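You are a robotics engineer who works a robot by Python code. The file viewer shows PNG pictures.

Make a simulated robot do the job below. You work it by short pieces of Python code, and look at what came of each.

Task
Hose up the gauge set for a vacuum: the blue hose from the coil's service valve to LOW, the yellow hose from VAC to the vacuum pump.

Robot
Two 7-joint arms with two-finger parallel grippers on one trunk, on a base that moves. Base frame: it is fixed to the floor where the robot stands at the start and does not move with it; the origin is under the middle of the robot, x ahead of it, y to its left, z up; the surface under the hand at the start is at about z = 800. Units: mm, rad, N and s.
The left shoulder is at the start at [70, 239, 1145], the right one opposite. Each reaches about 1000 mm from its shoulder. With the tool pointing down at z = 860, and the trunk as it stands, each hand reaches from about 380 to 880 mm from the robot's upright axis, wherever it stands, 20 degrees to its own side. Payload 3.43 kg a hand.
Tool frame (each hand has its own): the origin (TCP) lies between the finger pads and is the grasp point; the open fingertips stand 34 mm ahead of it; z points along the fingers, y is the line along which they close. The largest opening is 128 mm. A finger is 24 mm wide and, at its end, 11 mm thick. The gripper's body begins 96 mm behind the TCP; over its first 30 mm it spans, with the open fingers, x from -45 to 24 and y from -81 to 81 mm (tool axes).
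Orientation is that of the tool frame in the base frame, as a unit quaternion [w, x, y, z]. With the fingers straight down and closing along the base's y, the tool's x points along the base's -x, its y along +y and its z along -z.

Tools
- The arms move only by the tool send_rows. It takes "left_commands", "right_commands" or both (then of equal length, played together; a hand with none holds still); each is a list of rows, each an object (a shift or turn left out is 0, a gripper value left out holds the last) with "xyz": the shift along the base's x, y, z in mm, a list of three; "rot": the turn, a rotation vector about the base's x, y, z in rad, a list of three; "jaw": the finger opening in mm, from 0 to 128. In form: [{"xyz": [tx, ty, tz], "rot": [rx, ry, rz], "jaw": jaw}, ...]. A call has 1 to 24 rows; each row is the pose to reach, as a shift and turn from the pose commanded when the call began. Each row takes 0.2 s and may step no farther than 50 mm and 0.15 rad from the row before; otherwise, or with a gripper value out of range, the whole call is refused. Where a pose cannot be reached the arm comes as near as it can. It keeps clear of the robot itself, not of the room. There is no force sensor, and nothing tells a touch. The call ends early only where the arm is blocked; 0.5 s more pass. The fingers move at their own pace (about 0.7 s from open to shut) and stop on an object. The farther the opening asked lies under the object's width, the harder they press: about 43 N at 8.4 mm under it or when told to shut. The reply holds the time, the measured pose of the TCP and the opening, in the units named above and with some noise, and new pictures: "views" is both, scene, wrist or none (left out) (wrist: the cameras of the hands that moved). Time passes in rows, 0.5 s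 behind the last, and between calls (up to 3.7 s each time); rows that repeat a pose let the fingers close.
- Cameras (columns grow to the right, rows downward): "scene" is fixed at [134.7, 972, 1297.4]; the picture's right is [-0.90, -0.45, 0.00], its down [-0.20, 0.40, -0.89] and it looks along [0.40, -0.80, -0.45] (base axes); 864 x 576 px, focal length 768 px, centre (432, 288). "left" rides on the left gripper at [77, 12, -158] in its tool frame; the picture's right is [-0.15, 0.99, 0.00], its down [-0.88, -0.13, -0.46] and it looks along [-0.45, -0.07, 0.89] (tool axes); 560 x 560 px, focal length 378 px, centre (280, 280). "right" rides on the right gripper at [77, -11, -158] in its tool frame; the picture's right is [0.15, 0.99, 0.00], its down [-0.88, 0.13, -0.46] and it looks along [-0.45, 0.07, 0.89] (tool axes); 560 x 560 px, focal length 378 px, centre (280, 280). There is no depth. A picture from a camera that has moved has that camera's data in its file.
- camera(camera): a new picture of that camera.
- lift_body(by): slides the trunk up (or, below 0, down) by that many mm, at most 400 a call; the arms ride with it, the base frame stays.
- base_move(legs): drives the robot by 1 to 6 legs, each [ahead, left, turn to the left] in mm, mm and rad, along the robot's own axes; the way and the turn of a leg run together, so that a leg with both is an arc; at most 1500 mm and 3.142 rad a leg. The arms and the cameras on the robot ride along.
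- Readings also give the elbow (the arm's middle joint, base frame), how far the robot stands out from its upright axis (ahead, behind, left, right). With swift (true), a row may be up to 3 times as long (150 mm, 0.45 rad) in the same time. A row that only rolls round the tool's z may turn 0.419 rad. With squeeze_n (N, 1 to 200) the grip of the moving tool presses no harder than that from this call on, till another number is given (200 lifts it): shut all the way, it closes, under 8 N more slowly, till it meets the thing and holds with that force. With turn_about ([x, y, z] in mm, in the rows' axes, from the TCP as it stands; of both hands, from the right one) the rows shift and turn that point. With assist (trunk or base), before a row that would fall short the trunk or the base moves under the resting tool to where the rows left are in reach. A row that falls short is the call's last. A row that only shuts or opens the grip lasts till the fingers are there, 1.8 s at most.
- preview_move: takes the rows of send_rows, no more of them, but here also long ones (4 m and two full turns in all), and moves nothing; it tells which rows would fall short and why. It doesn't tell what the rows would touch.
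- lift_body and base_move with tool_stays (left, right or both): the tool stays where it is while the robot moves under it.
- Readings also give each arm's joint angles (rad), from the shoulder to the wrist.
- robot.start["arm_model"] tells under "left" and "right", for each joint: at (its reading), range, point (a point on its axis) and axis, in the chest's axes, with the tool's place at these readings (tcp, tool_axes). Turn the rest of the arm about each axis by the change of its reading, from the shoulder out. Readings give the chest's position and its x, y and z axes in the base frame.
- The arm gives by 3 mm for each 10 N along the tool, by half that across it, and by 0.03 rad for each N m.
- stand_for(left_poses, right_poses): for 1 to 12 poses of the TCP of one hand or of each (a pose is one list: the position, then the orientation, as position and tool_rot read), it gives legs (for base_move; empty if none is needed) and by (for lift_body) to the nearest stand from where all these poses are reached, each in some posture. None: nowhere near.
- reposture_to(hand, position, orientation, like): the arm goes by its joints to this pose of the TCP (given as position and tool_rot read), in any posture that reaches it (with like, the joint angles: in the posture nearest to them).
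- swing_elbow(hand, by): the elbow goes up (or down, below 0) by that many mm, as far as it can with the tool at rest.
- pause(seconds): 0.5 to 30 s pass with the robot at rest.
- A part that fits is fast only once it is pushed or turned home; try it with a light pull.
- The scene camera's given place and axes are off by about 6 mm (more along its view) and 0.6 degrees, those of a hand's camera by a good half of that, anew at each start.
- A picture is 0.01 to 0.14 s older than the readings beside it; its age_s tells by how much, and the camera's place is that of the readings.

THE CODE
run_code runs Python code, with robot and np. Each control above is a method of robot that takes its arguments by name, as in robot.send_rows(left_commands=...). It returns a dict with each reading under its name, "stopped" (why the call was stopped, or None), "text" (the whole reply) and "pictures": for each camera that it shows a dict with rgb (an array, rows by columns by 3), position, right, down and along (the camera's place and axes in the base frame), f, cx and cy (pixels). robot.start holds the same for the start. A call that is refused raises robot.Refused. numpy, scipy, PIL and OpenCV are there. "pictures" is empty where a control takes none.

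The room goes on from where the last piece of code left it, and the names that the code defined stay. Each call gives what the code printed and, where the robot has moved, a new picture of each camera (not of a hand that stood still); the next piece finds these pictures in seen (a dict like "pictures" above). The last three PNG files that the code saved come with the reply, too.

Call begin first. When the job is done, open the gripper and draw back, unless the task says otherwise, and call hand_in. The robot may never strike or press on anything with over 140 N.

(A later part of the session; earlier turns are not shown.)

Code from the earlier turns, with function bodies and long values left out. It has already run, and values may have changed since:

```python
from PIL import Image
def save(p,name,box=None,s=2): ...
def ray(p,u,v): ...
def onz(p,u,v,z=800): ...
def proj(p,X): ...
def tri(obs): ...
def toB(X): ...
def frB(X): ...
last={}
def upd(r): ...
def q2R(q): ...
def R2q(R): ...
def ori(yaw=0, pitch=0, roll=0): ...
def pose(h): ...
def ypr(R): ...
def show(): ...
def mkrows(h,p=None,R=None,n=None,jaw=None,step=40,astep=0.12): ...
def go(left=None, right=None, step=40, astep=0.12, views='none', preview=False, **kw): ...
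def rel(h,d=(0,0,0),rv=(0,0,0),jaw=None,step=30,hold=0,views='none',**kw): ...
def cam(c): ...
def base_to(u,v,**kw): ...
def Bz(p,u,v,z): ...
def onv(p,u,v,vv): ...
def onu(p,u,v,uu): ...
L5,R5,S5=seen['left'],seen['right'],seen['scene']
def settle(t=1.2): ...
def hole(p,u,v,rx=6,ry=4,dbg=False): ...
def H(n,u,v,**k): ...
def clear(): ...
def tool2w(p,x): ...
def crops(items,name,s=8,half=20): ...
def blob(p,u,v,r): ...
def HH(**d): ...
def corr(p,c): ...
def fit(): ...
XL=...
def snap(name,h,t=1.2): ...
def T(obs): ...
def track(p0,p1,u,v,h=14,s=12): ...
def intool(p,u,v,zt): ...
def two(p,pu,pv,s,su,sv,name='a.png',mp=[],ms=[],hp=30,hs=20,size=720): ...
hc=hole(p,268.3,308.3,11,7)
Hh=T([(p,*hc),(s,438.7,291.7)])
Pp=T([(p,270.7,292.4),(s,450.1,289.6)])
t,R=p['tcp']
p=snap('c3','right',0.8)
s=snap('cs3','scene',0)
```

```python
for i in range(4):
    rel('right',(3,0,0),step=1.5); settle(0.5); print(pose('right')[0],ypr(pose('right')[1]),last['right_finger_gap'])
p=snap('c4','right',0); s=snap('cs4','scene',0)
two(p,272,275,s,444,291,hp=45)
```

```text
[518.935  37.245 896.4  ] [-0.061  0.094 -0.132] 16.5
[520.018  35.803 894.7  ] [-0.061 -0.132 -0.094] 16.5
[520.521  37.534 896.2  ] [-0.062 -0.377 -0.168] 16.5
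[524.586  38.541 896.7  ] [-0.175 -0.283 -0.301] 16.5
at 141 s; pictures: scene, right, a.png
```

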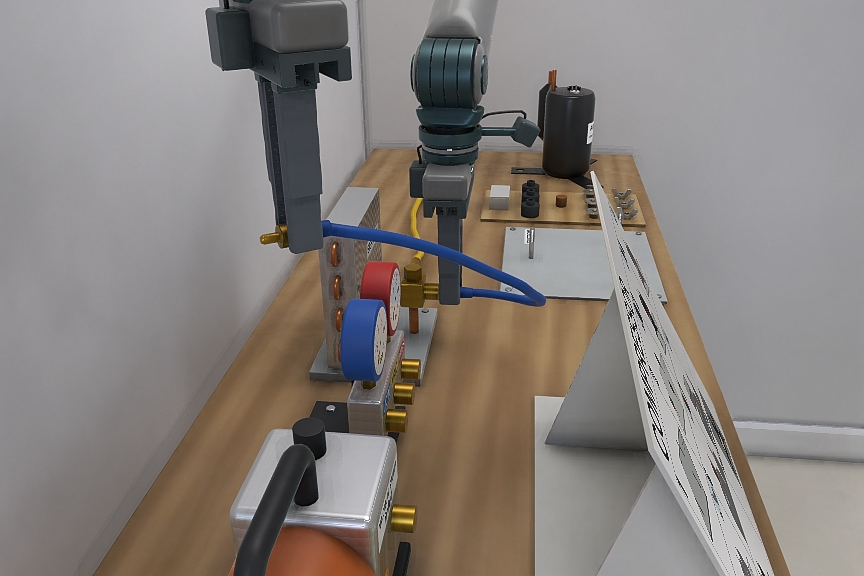

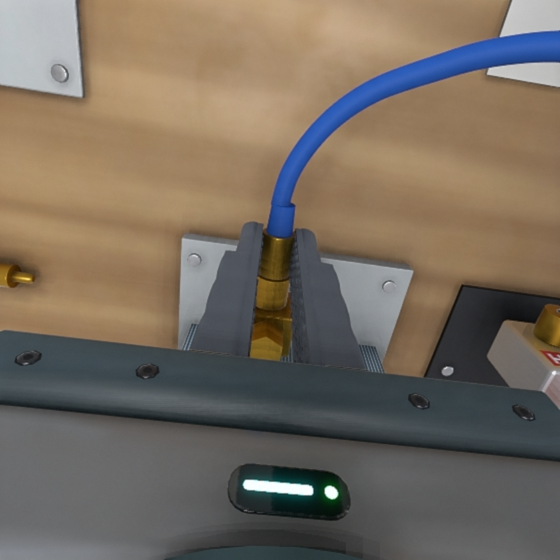

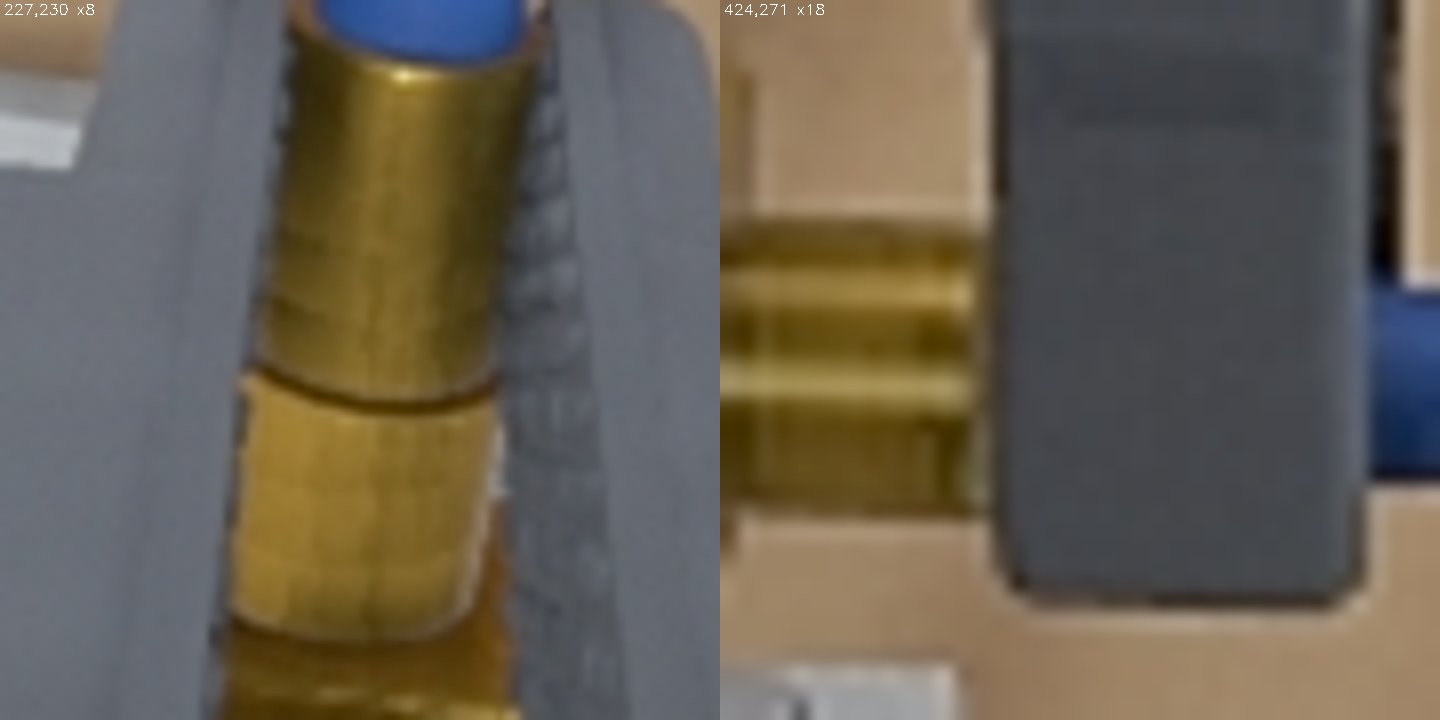

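```python
def probe(h,ds,u,v,ref):
    for d in ds:
        rel(h,(d,0,0),step=1.5); q=snap('t',h,0.6); print(d,pose(h)[0],ypr(pose(h)[1]),'port px shift',track(ref,q,u,v,(9,9),6))
    return q
q=probe('right',[1.5,-3.5,-3,-2,-1.5],270,312,p)
s=snap('cs5','scene',0); two(q,272,275,s,444,291,hp=45)
```

```text
1.5 [526.418  36.518 895.2  ] [-0.062 -0.509 -0.262] port px shift [ 1.199 -1.185]
-3.5 [526.23   36.584 895.   ] [-0.174 -0.038 -0.226] port px shift [ 0.959 -1.287]
-3 [526.102  36.523 894.9  ] [-0.287  0.226 -0.038] port px shift [ 0.379 -1.051]
-2 [525.975  36.462 894.9  ] [-0.061  0.452 -0.077] port px shift [ 0.185 -1.281]
-1.5 [523.711  37.259 896.9  ] [-0.061  0.452 -0.077] port px shift [-3.317  0.103]
at 146 s; pictures: scene, a.png
```

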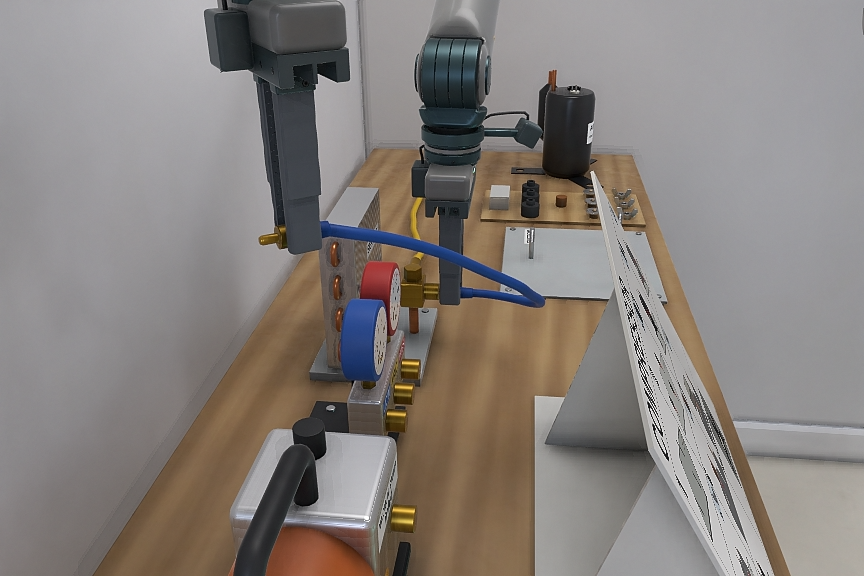

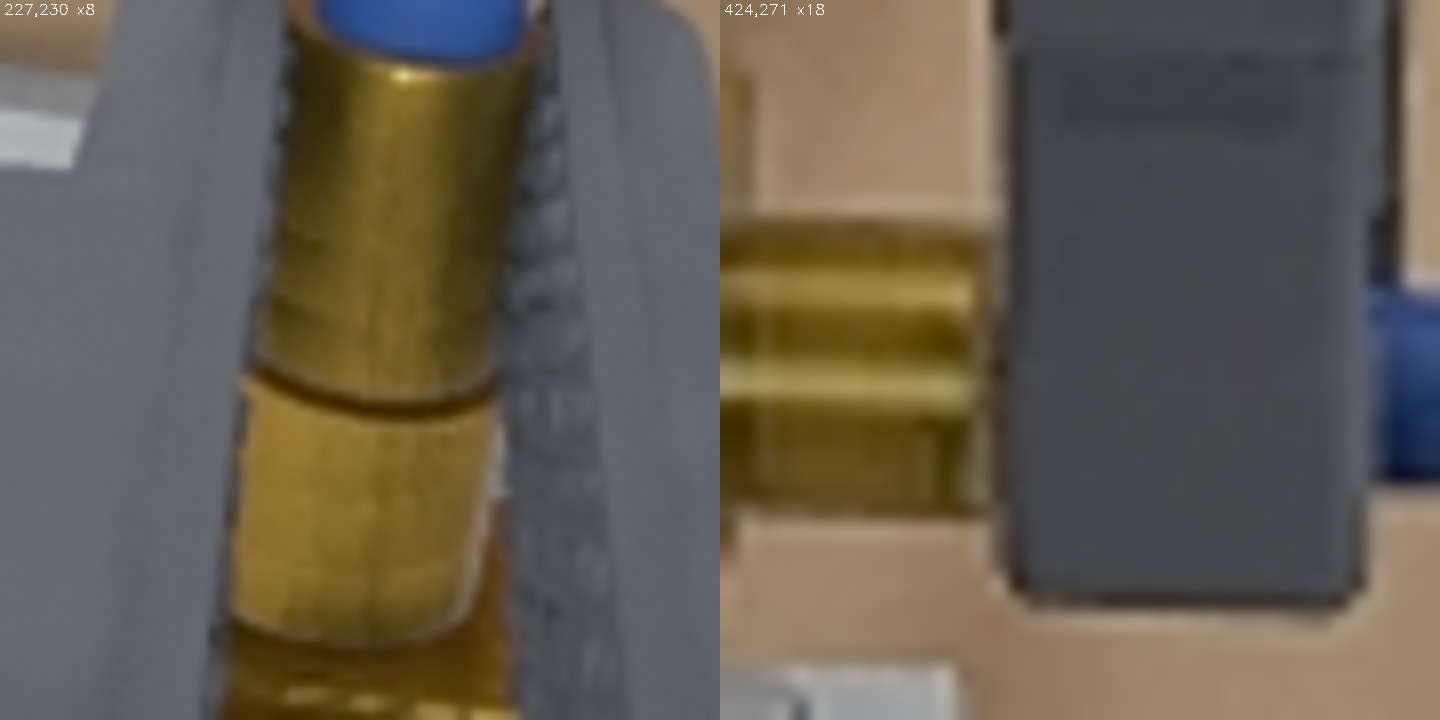

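```python
rel('right',(8.5,0,0),step=2); settle(0.5); print(pose('right')[0],ypr(pose('right')[1]))
rel('right',(-3.5,0,0),step=2); rel('right',jaw=45,hold=2); p=snap('c5','right',0.5)
rel('right',(-5,0,60),step=15); q=snap('c6','right'); s=snap('cs6','scene',0); show()
two(p,272,275,s,455,291,hp=45,hs=36)
```

```text
[525.952  37.    895.7  ] [ 0.052 -0.226  0.039]
left [ 610.7  350.6 1099.8] ypr [35.   0.2  0. ] gap 16.4 elbow [ 428.  640. 1367.] q [ 1.56  0.66 -1.64  1.78  1.54 -1.5   1.74]
right [521.9  36.  955.5] ypr [-0.1 -0.  -0.1] gap 45.0 elbow [ 463. -256. 1355.] q [ 1.56  0.5  -2.08  1.95 -1.78  1.1  -1.64]
base [  2. 163.] 0.14 chest z 1372.2 t 153.5
at 153 s; pictures: scene, right, a.png
```

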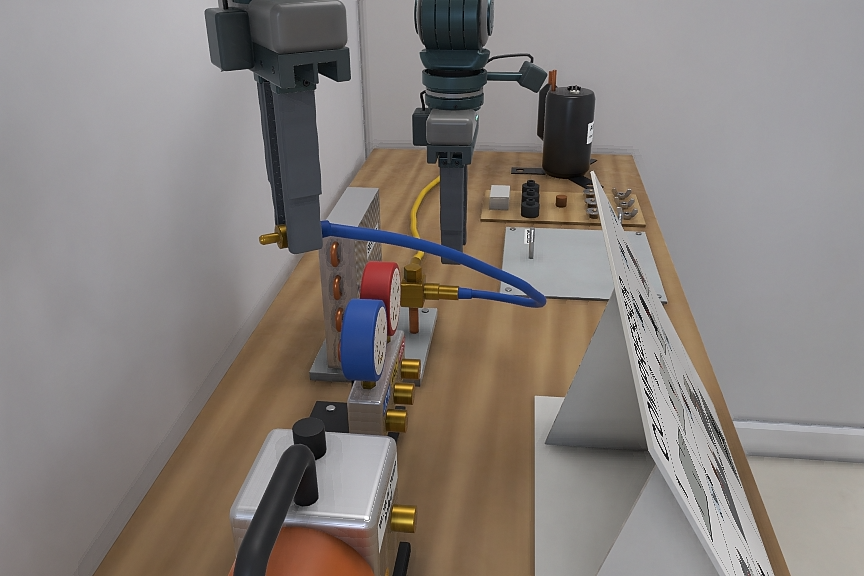

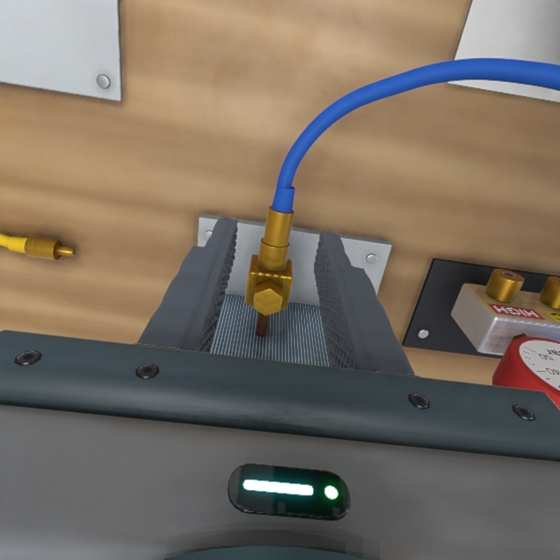

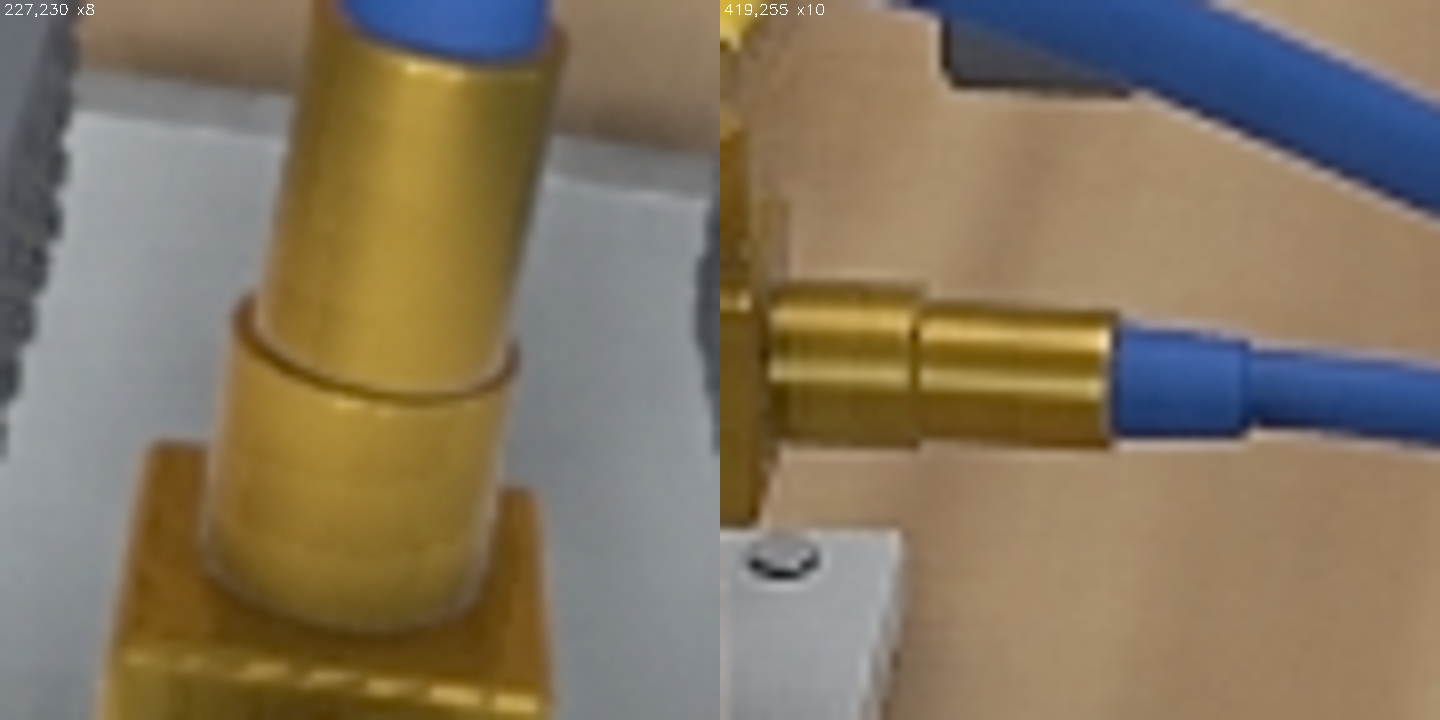

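```python
go(right=([520,-30,1060],ori(0,0,0)),step=30); go(right=([540,-130,1100],ori(0,0,0)),step=30)
go(left=([530,345,1070],ori(35,0,0)),step=15); go(left=([500,325,1010],ori(30,0,0)),step=15); settle(0.6); s1=cam('scene')
go(left=([495,305,950],ori(12,0,0)),step=12,astep=0.05); p=snap('d0','left'); show()
Image.fromarray(s1['rgb']).save('a.png')
```

```text
left [495.4 305.3 952.2] ypr [12.2  0.3 -0.1] gap 16.4 elbow [ 427.  627. 1281.] q [ 1.33  0.62 -1.81  2.03  1.21 -1.33  1.69]
right [ 538.6 -127.6 1101.1] ypr [-0.1  0.1  0.1] gap 45.0 elbow [ 354. -398. 1440.] q [ 1.83  0.91 -2.03  2.04 -1.54  1.27 -2.06]
base [  2. 163.] 0.14 chest z 1376.2 t 163.6
at 164 s; pictures: scene, right, left, a.png
```

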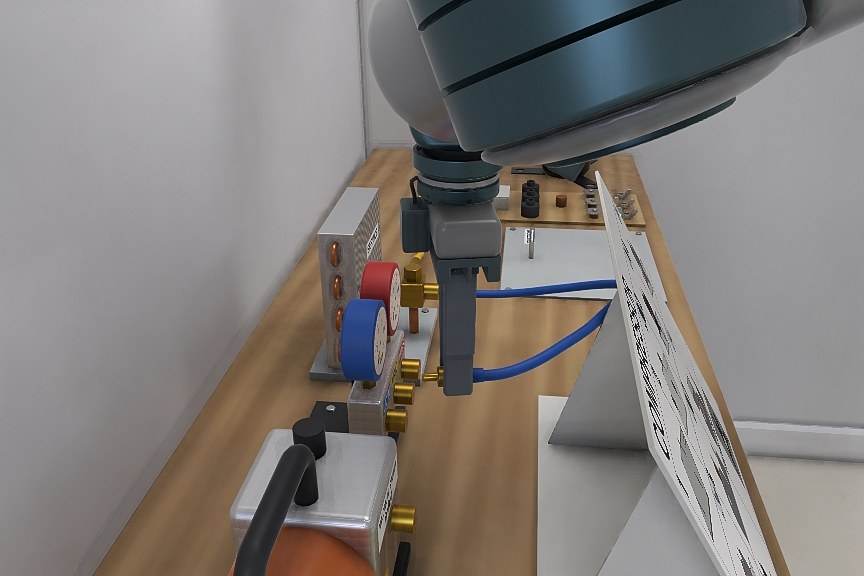

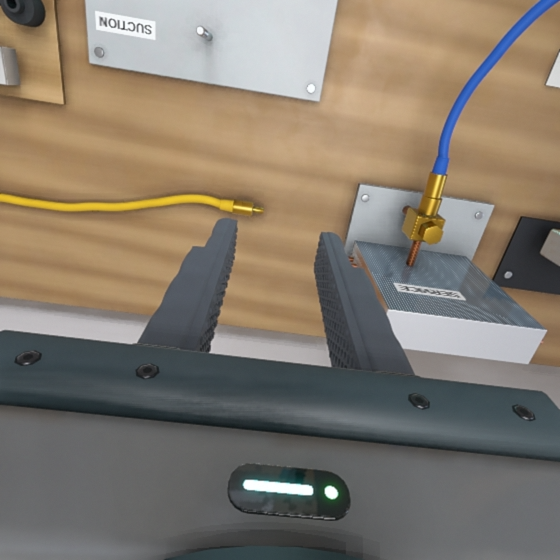

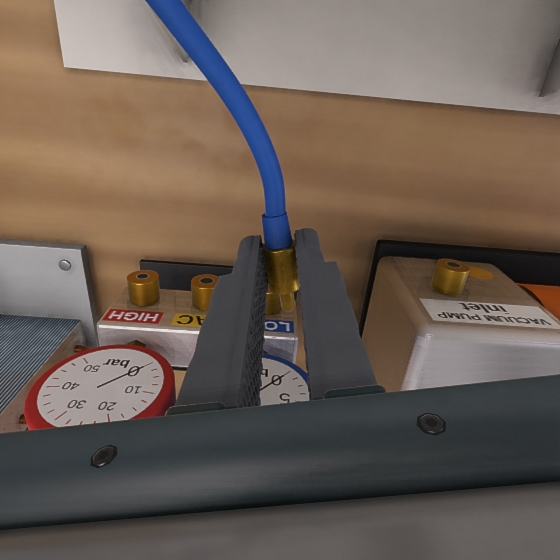

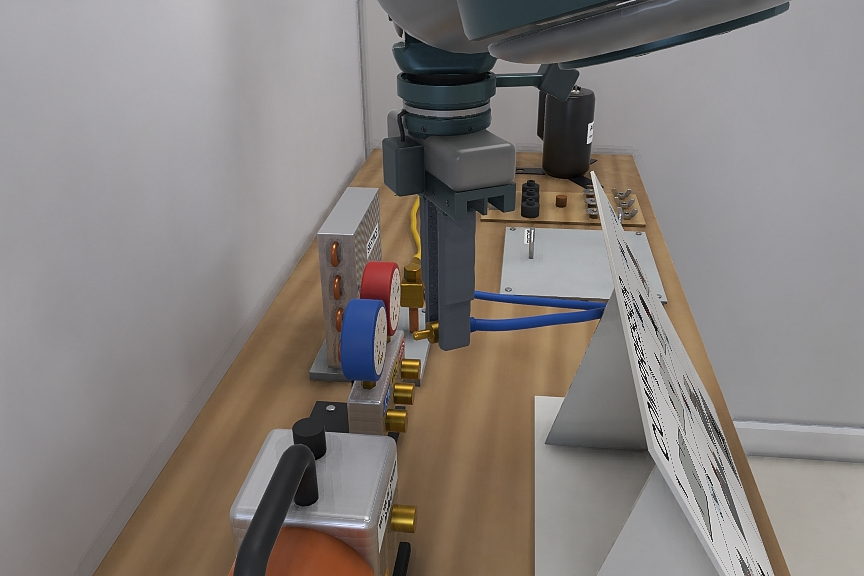

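```python
def boardshift(s): return track(S5,s,541,402,(10,10),30).round(1),track(S5,s,552,441,(10,8),30).round(1)
upd(robot.swing_elbow(hand='left',by=70)); settle(0.5)
go(left=([505,303,925],ori(8,0,0)),step=8,astep=0.04); s=snap('s','scene'); print(boardshift(s)); show()
go(left=([503,301,899],ori(0,0,0)),step=8,astep=0.04); p=snap('d1','left'); s=snap('ds1','scene',0); print(boardshift(s)); show()
two(p,291,312,s,412,421,hp=30,hs=30)
```

```text
(array([ 3.9, -0.4]), array([ 4. , -0.9]))
left [506.1 304.9 924.6] ypr [ 8.1 -0.4  0.1] gap 16.4 elbow [ 459.  591. 1335.] q [ 1.51  0.52 -2.12  1.95  1.28 -1.06  1.66]
right [ 538.6 -127.8 1101. ] ypr [-0.1  0.1  0.1] gap 45.0 elbow [ 352. -397. 1436.] q [ 1.84  0.91 -2.03  2.04 -1.54  1.27 -2.06]
base [  2. 163.] 0.14 chest z 1375.3 t 167.8
(array([ 3.8, 14. ]), array([ 3.9, -0.9]))
left [502.9 298.7 898.8] ypr [0.3 0.2 0.2] gap 16.4 elbow [ 461.  582. 1322.] q [ 1.48  0.49 -2.16  1.92  1.23 -1.02  1.56]
right [ 538.6 -127.9 1101. ] ypr [-0.1  0.2  0.2] gap 45.0 elbow [ 352. -397. 1436.] q [ 1.84  0.91 -2.03  2.04 -1.54  1.27 -2.06]
base [  2. 163.] 0.14 chest z 1373.8 t 170.2
at 170 s; pictures: scene, left, a.png
```

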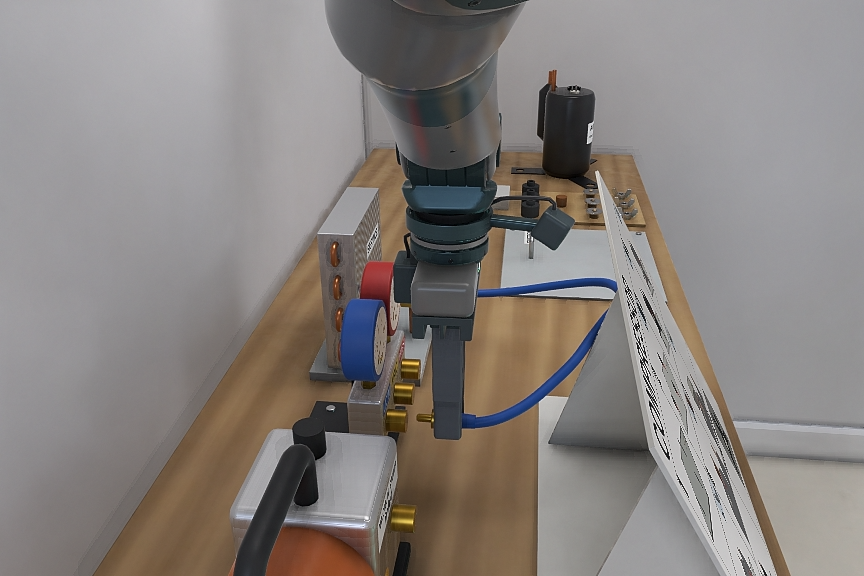

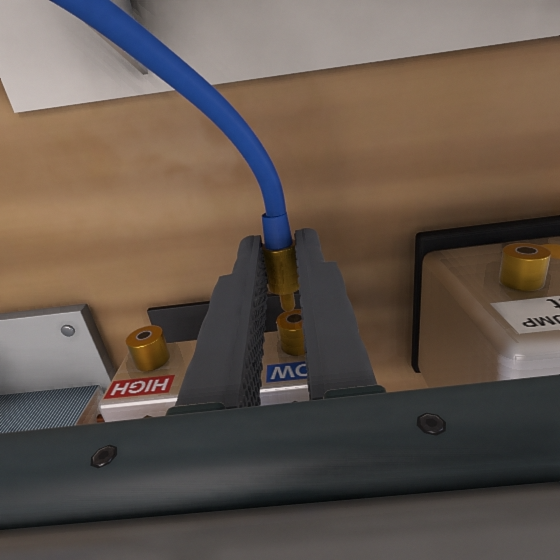

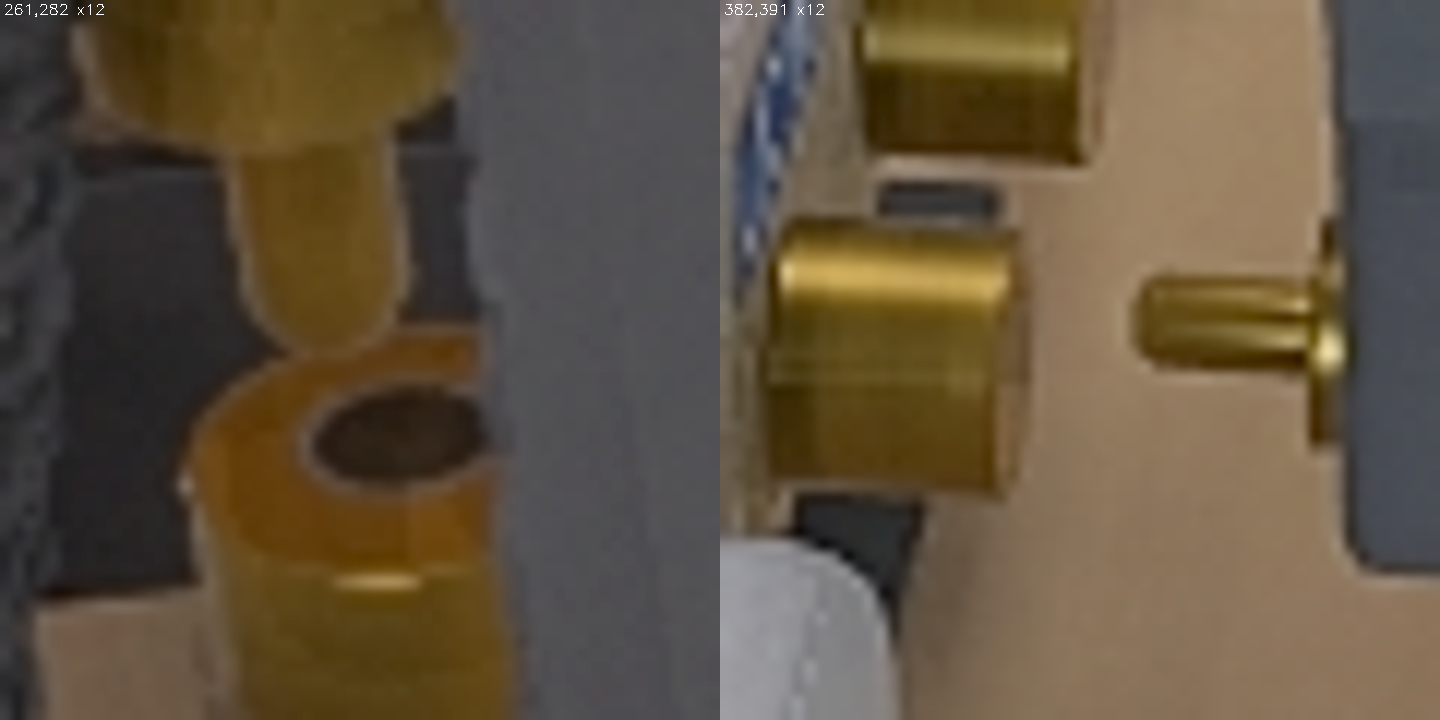

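```python
Hh=T([(p,294.5,318.2),(s,406.3,421.2)]); Pp=T([(p,288.2,308.3),(s,416.6,417.8)]); d=Hh[0]-Pp[0]; print(Hh,Pp,d)
t,R=p['tcp']; print('pin in tool',R.T@(Pp[0]-t))
rel('left',(d[0]-4,d[1],d[2]),step=3); p=snap('d2','left'); s=snap('ds2','scene',0); show()
two(p,291,312,s,412,421,hp=30,hs=30)
```

```text
(array([539.3, 301. , 871.9]), [[-0.1, 0.4], [0.2, 0.1]]) (array([530.3, 298.5, 874.8]), [[-0.0, -0.0], [-0.0, -0.0]]) [ 9.   2.5 -2.9]
pin in tool [-27.358  -0.453  24.071]
left [506.3 302.8 896.9] ypr [0.3 0.2 0.2] gap 16.4 elbow [ 460.  583. 1322.] q [ 1.48  0.5  -2.16  1.91  1.24 -1.02  1.54]
right [ 538.6 -127.9 1101. ] ypr [-0.1  0.1  0.1] gap 45.0 elbow [ 352. -397. 1436.] q [ 1.84  0.91 -2.03  2.04 -1.54  1.27 -2.06]
base [  2. 163.] 0.14 chest z 1373.8 t 172.3
at 172 s; pictures: scene, left, a.png
```

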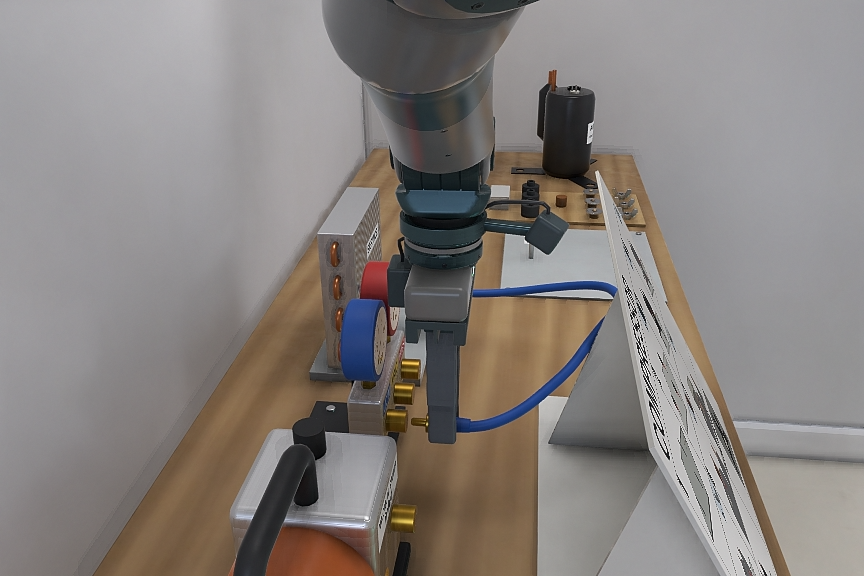

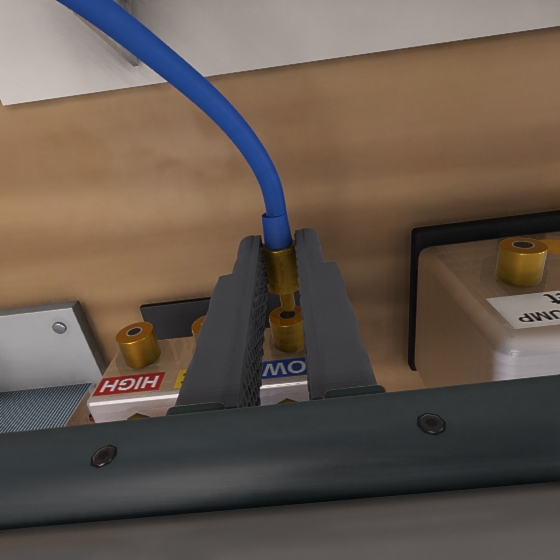

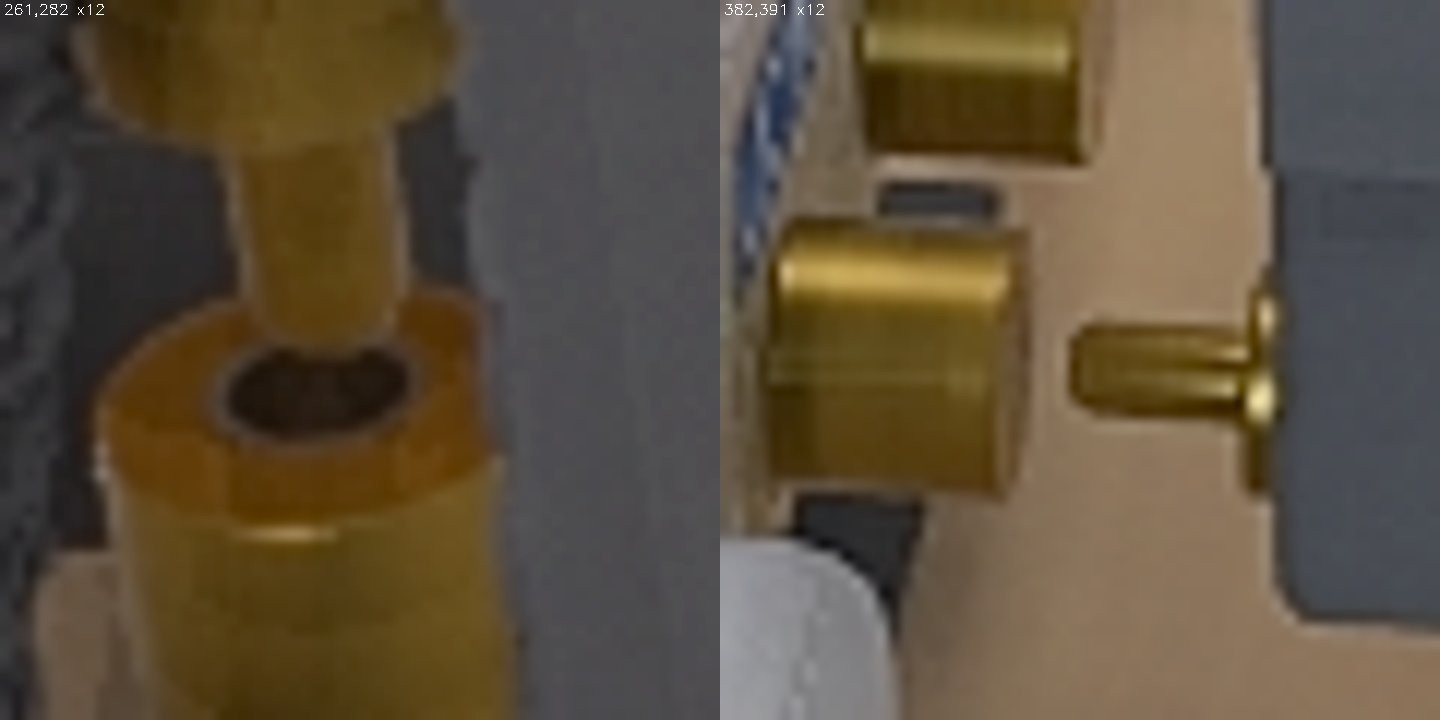

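```python
rel('left',(1,-0.8,-0.1)); rel('left',(8,0,0),step=2); p=snap('d3','left',0.8); s=snap('ds3','scene',0); show()
two(p,288,305,s,412,421,hp=30,hs=30)
```

```text
left [515.1 300.9 895.6] ypr [ 0.1 -0.1 -0.1] gap 16.4 elbow [ 463.  579. 1320.] q [ 1.48  0.49 -2.15  1.88  1.26 -1.01  1.5 ]
right [ 539.1 -129.5 1100.1] ypr [-0.1  0.2  0.2] gap 45.0 elbow [ 354. -395. 1434.] q [ 1.84  0.91 -2.03  2.04 -1.54  1.27 -2.06]
base [  2. 163.] 0.14 chest z 1373.8 t 175.0
at 175 s; pictures: scene, left, a.png
```

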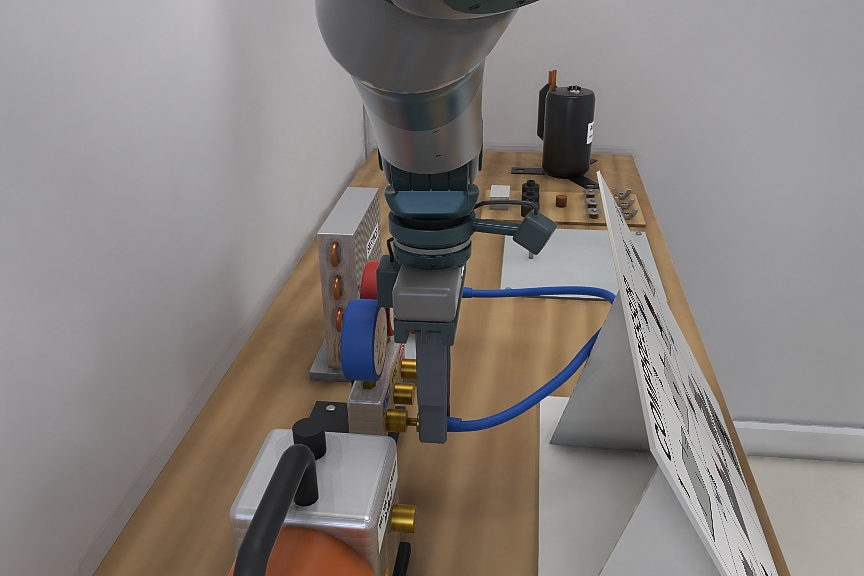

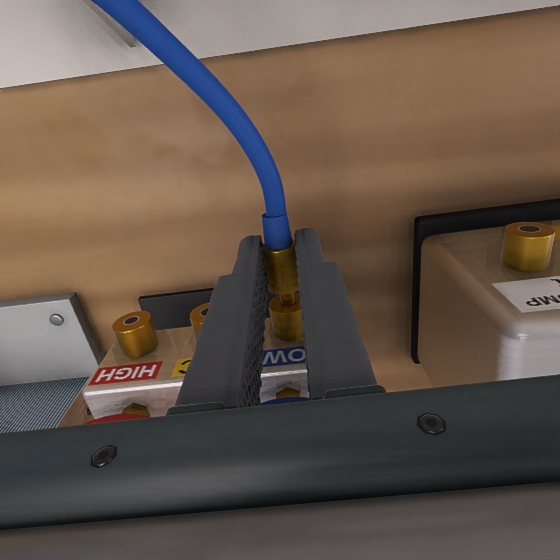

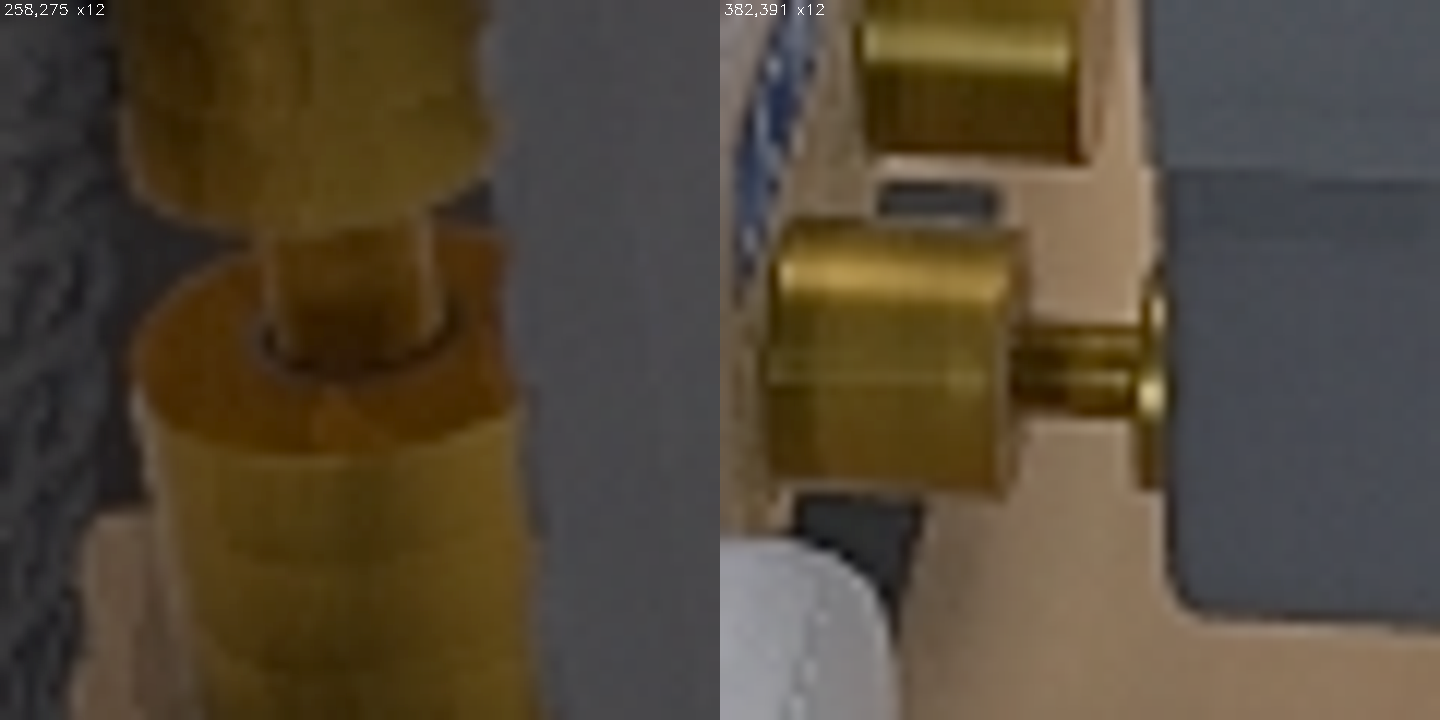

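```python
for i in range(4):
    rel('left',(3,0,0),step=1.5); settle(0.5); print(pose('left')[0],ypr(pose('left')[1]),last['left_finger_gap'])
p=snap('d4','left',0); s=snap('ds4','scene',0); print(boardshift(s))
two(p,285,290,s,412,421,hp=45,hs=30)
```

```text
[518.285 300.932 895.7  ] [ 0.052 -0.113  0.019] 16.4
[520.159 301.438 894.1  ] [-0.061 -0.471 -0.036] 16.4
[521.108 301.422 895.3  ] [-0.174 -0.584 -0.017] 16.4
[524.925 300.82  895.7  ] [-0.061 -0.358 -0.055] 16.4
(array([ 4.9, 16.1]), array([ 5.1, -0.3]))
at 180 s; pictures: scene, left, a.png
```

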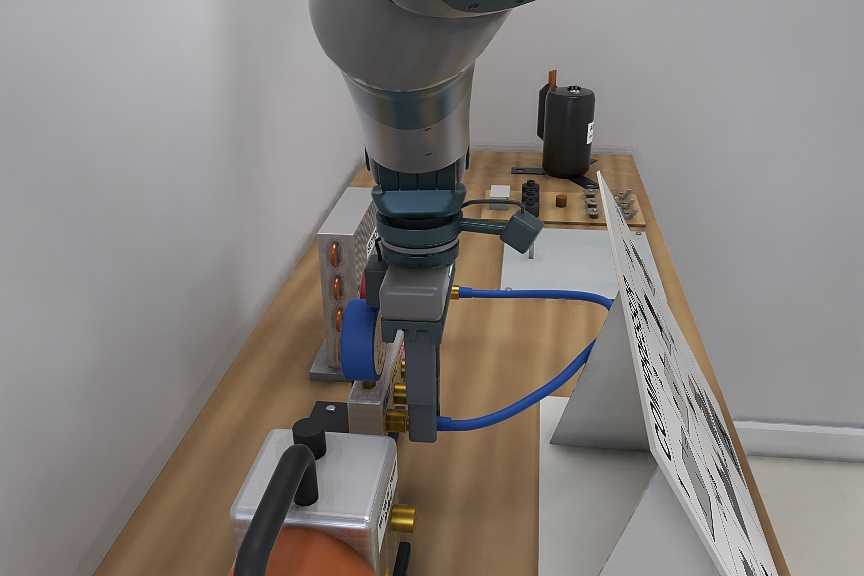

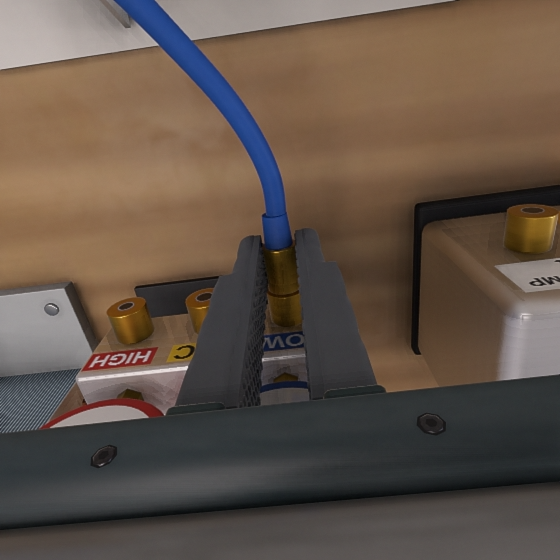

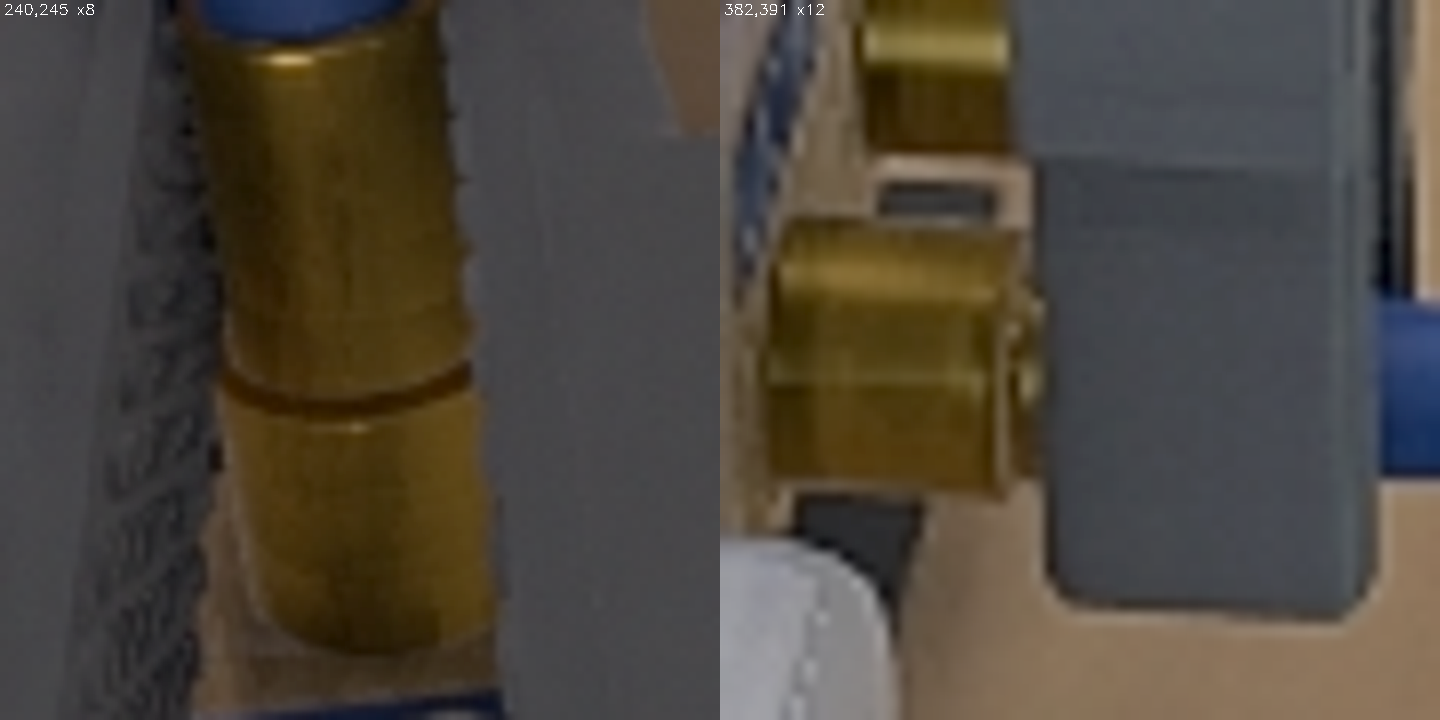

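```python
def probe(h,ds):
    out=[]
    for d in ds:
        rel(h,(d,0,0),step=1.5); q=snap('t',h,0.6); print(d,pose(h)[0],ypr(pose(h)[1])); out.append(q)
    return out
qs=probe('left',[2.5,-4,-3,-3])
crops([(q,285,290,[]) for q in qs],'a.png',9,30)
```

```text
2.5 [527.226 302.236 895.9  ] [-0.061 -0.565  0.096]
-4 [527.131 302.27  895.8  ] [-0.174 -0.339  0.057]
-3 [526.815 302.275 895.7  ] [-0.061  0.207 -0.151]
-3 [525.718 300.965 894.6  ] [-0.061  0.452 -0.077]
at 185 s; pictures: scene, a.png
```

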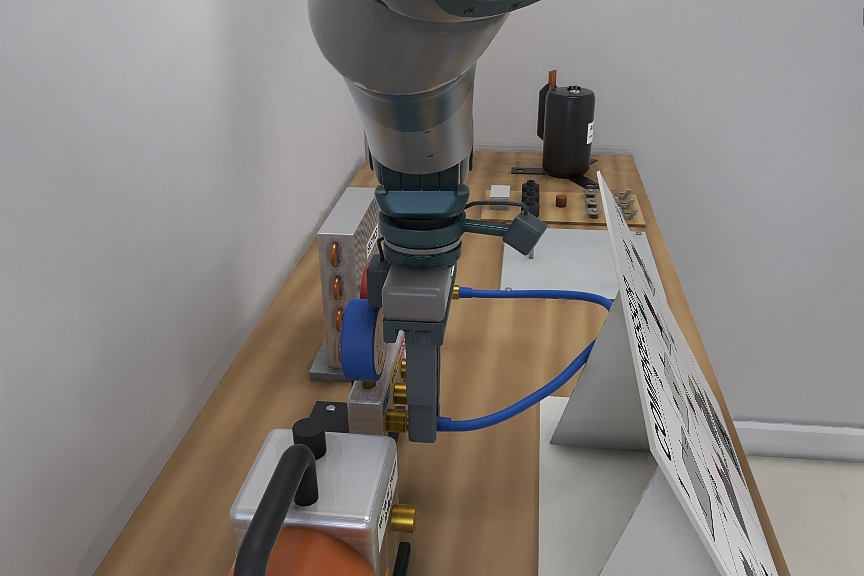

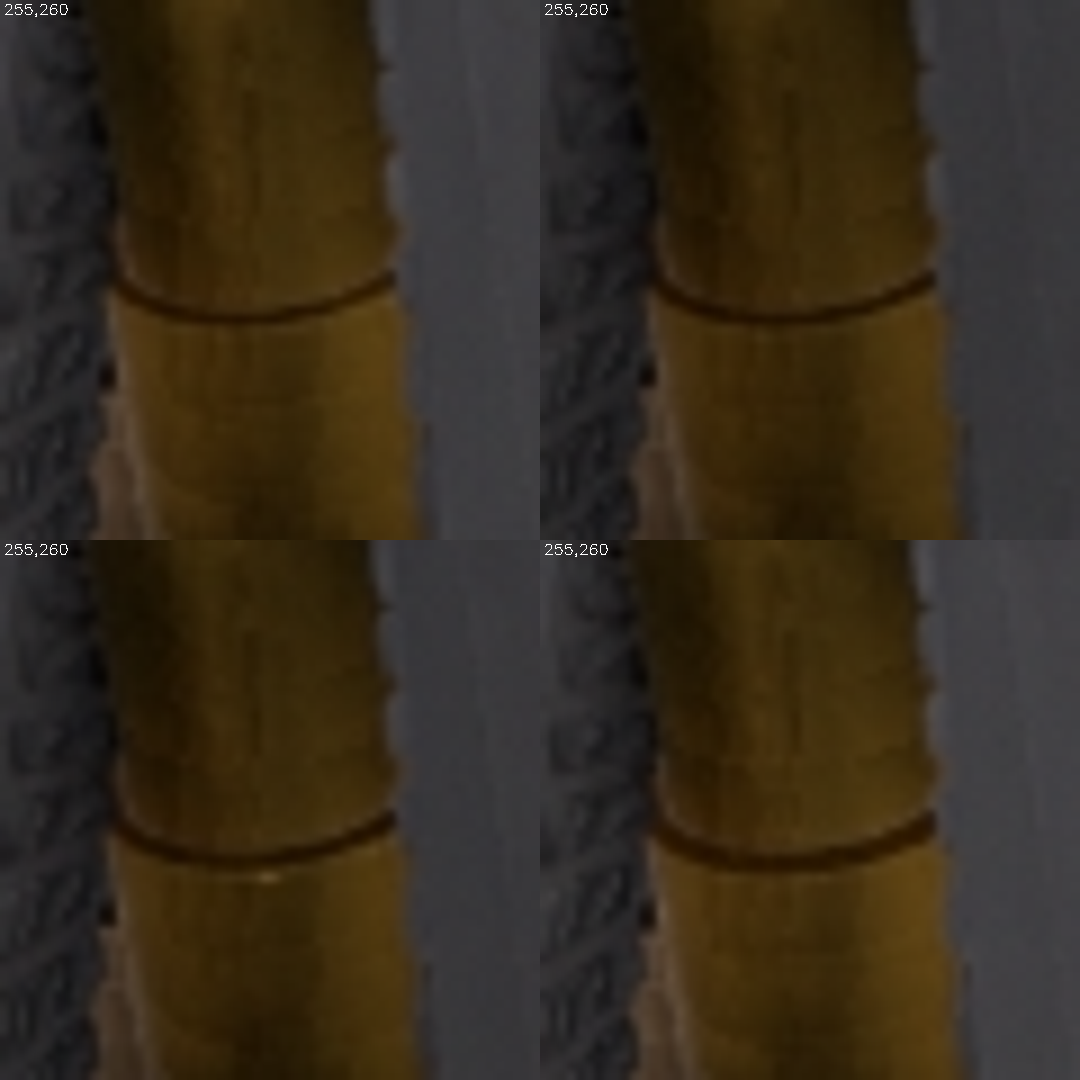

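```python
rel('left',(9,0,0),step=2); settle(0.5); print(pose('left')[0],ypr(pose('left')[1]))
rel('left',(-3.5,0,0),step=2); rel('left',jaw=36,hold=2); p=snap('d5','left',0.5)
rel('left',(-8,0,70),step=15); rel('left',(0,0,120),jaw=60); q=snap('d6','left'); s=snap('ds6','scene',0); show(); print(boardshift(s))
two(p,285,290,s,425,421,hp=45,hs=45)
```

```text
[524.336 301.558 895.4  ] [-0.061 -0.565  0.096]
left [ 519.1  301.7 1086.2] ypr [-0.2  0.4  0.1] gap 60.5 elbow [ 444.  613. 1449.] q [ 1.8   0.57 -2.02  2.07  1.58 -1.2   1.45]
right [ 539.  -127.3 1099.4] ypr [-0.1  0.1  0.1] gap 45.0 elbow [ 351. -398. 1435.] q [ 1.84  0.91 -2.03  2.04 -1.54  1.27 -2.06]
base [  2. 163.] 0.14 chest z 1373.8 t 193.9
(array([ 5.2, 17. ]), array([5.4, 0. ]))
at 194 s; pictures: scene, left, a.png
```

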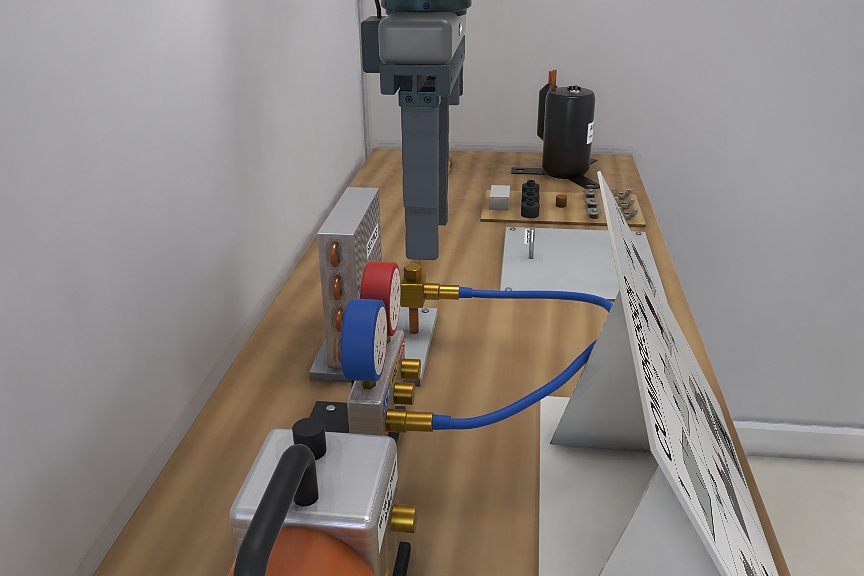

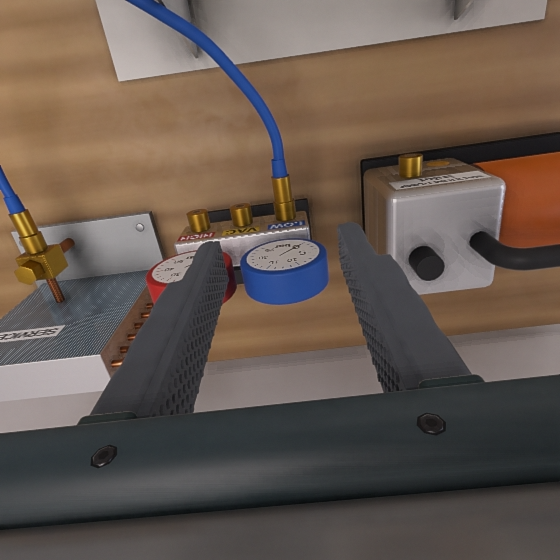

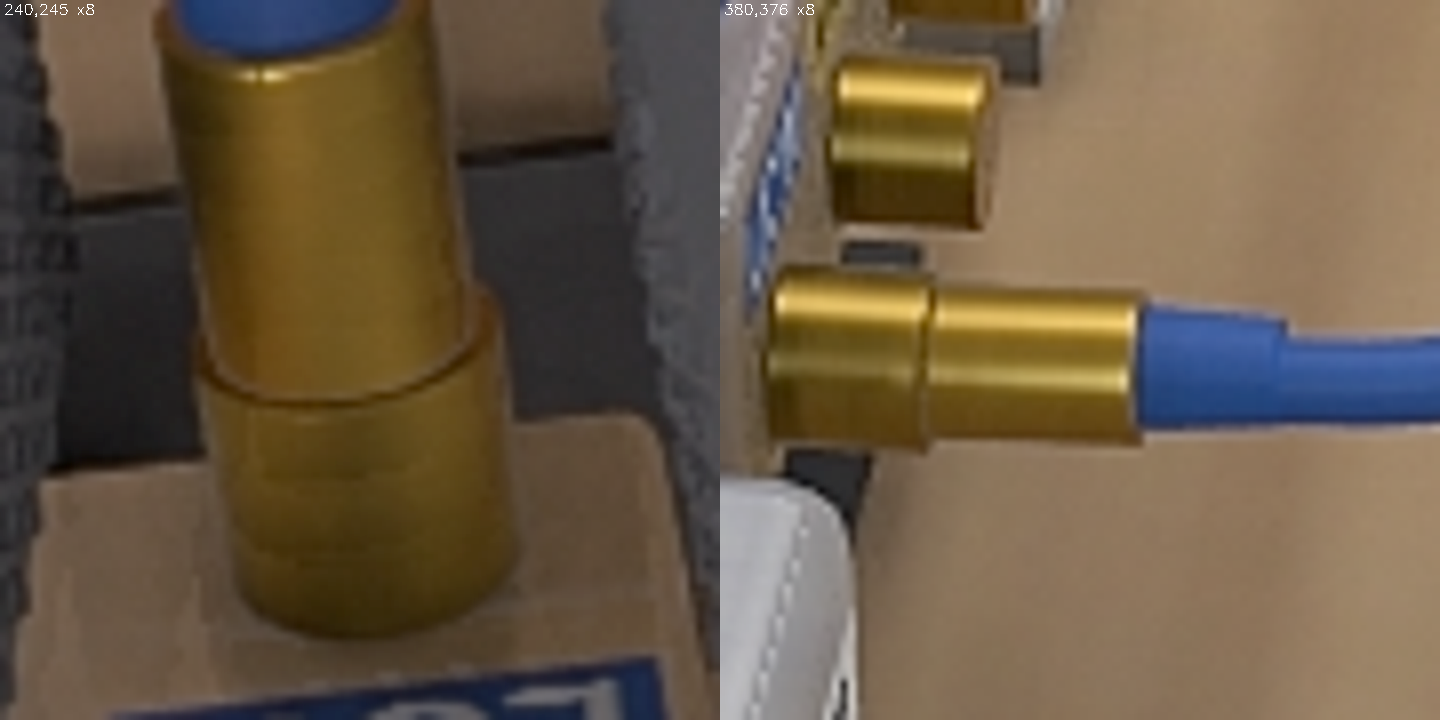

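```python
go(left=([560,290,1120],ori(0,0,0),44),right=([610,-50,1130],ori(0,0,0),44)); settle(0.5); clear()
base_to(0,-120); upd(robot.lift_body(by=-80)); settle(0.5); show(); clear()
go(left=([600,-120,1030],ori(60,0,0),44),right=([630,-420,1030],ori(-30,0,0),44))
go(left=([603,-165,900],ori(88,-6,0),44),preview=True)
go(left=([603,-165,900],ori(88,-6,0),44)); p=snap('y0','left'); show(); clear()
crops([(p,280,215,[])],'a.png',8,60)
```

```text
extent u 660  v -403 673
left [ 555.8   10.1 1041. ] ypr [-0.1  0.1  0.1] gap 44.1 elbow [ 443.  314. 1382.] q [ 1.83  0.53 -1.97  1.94  1.69 -1.25  1.34]
right [ 605.7 -331.8 1049.4] ypr [ 0.1  0.1 -0.4] gap 44.1 elbow [ 419. -600. 1373.] q [ 1.83  0.68 -1.96  1.81 -1.43  1.31 -2.07]
base [  -0. -117.] -0.09 chest z 1294.2 t 201.2
extent u 658  v -683 393
every row is in reach
left [ 603.6 -164.4  901.5] ypr [87.9 -5.8 -0. ] gap 44.1 elbow [ 500.  147. 1290.] q [ 1.59  0.13 -2.05  1.49  1.66 -1.    2.86]
right [ 630.5 -420.3 1030.6] ypr [-30.1  -0.    0.1] gap 44.1 elbow [ 388. -640. 1359.] q [ 1.81  0.79 -2.01  1.7  -1.44  1.28 -1.76]
base [  -0. -117.] -0.09 chest z 1297.8 t 207.2
extent u 685  v -728 224
at 207 s; pictures: scene, right, left, a.png
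```

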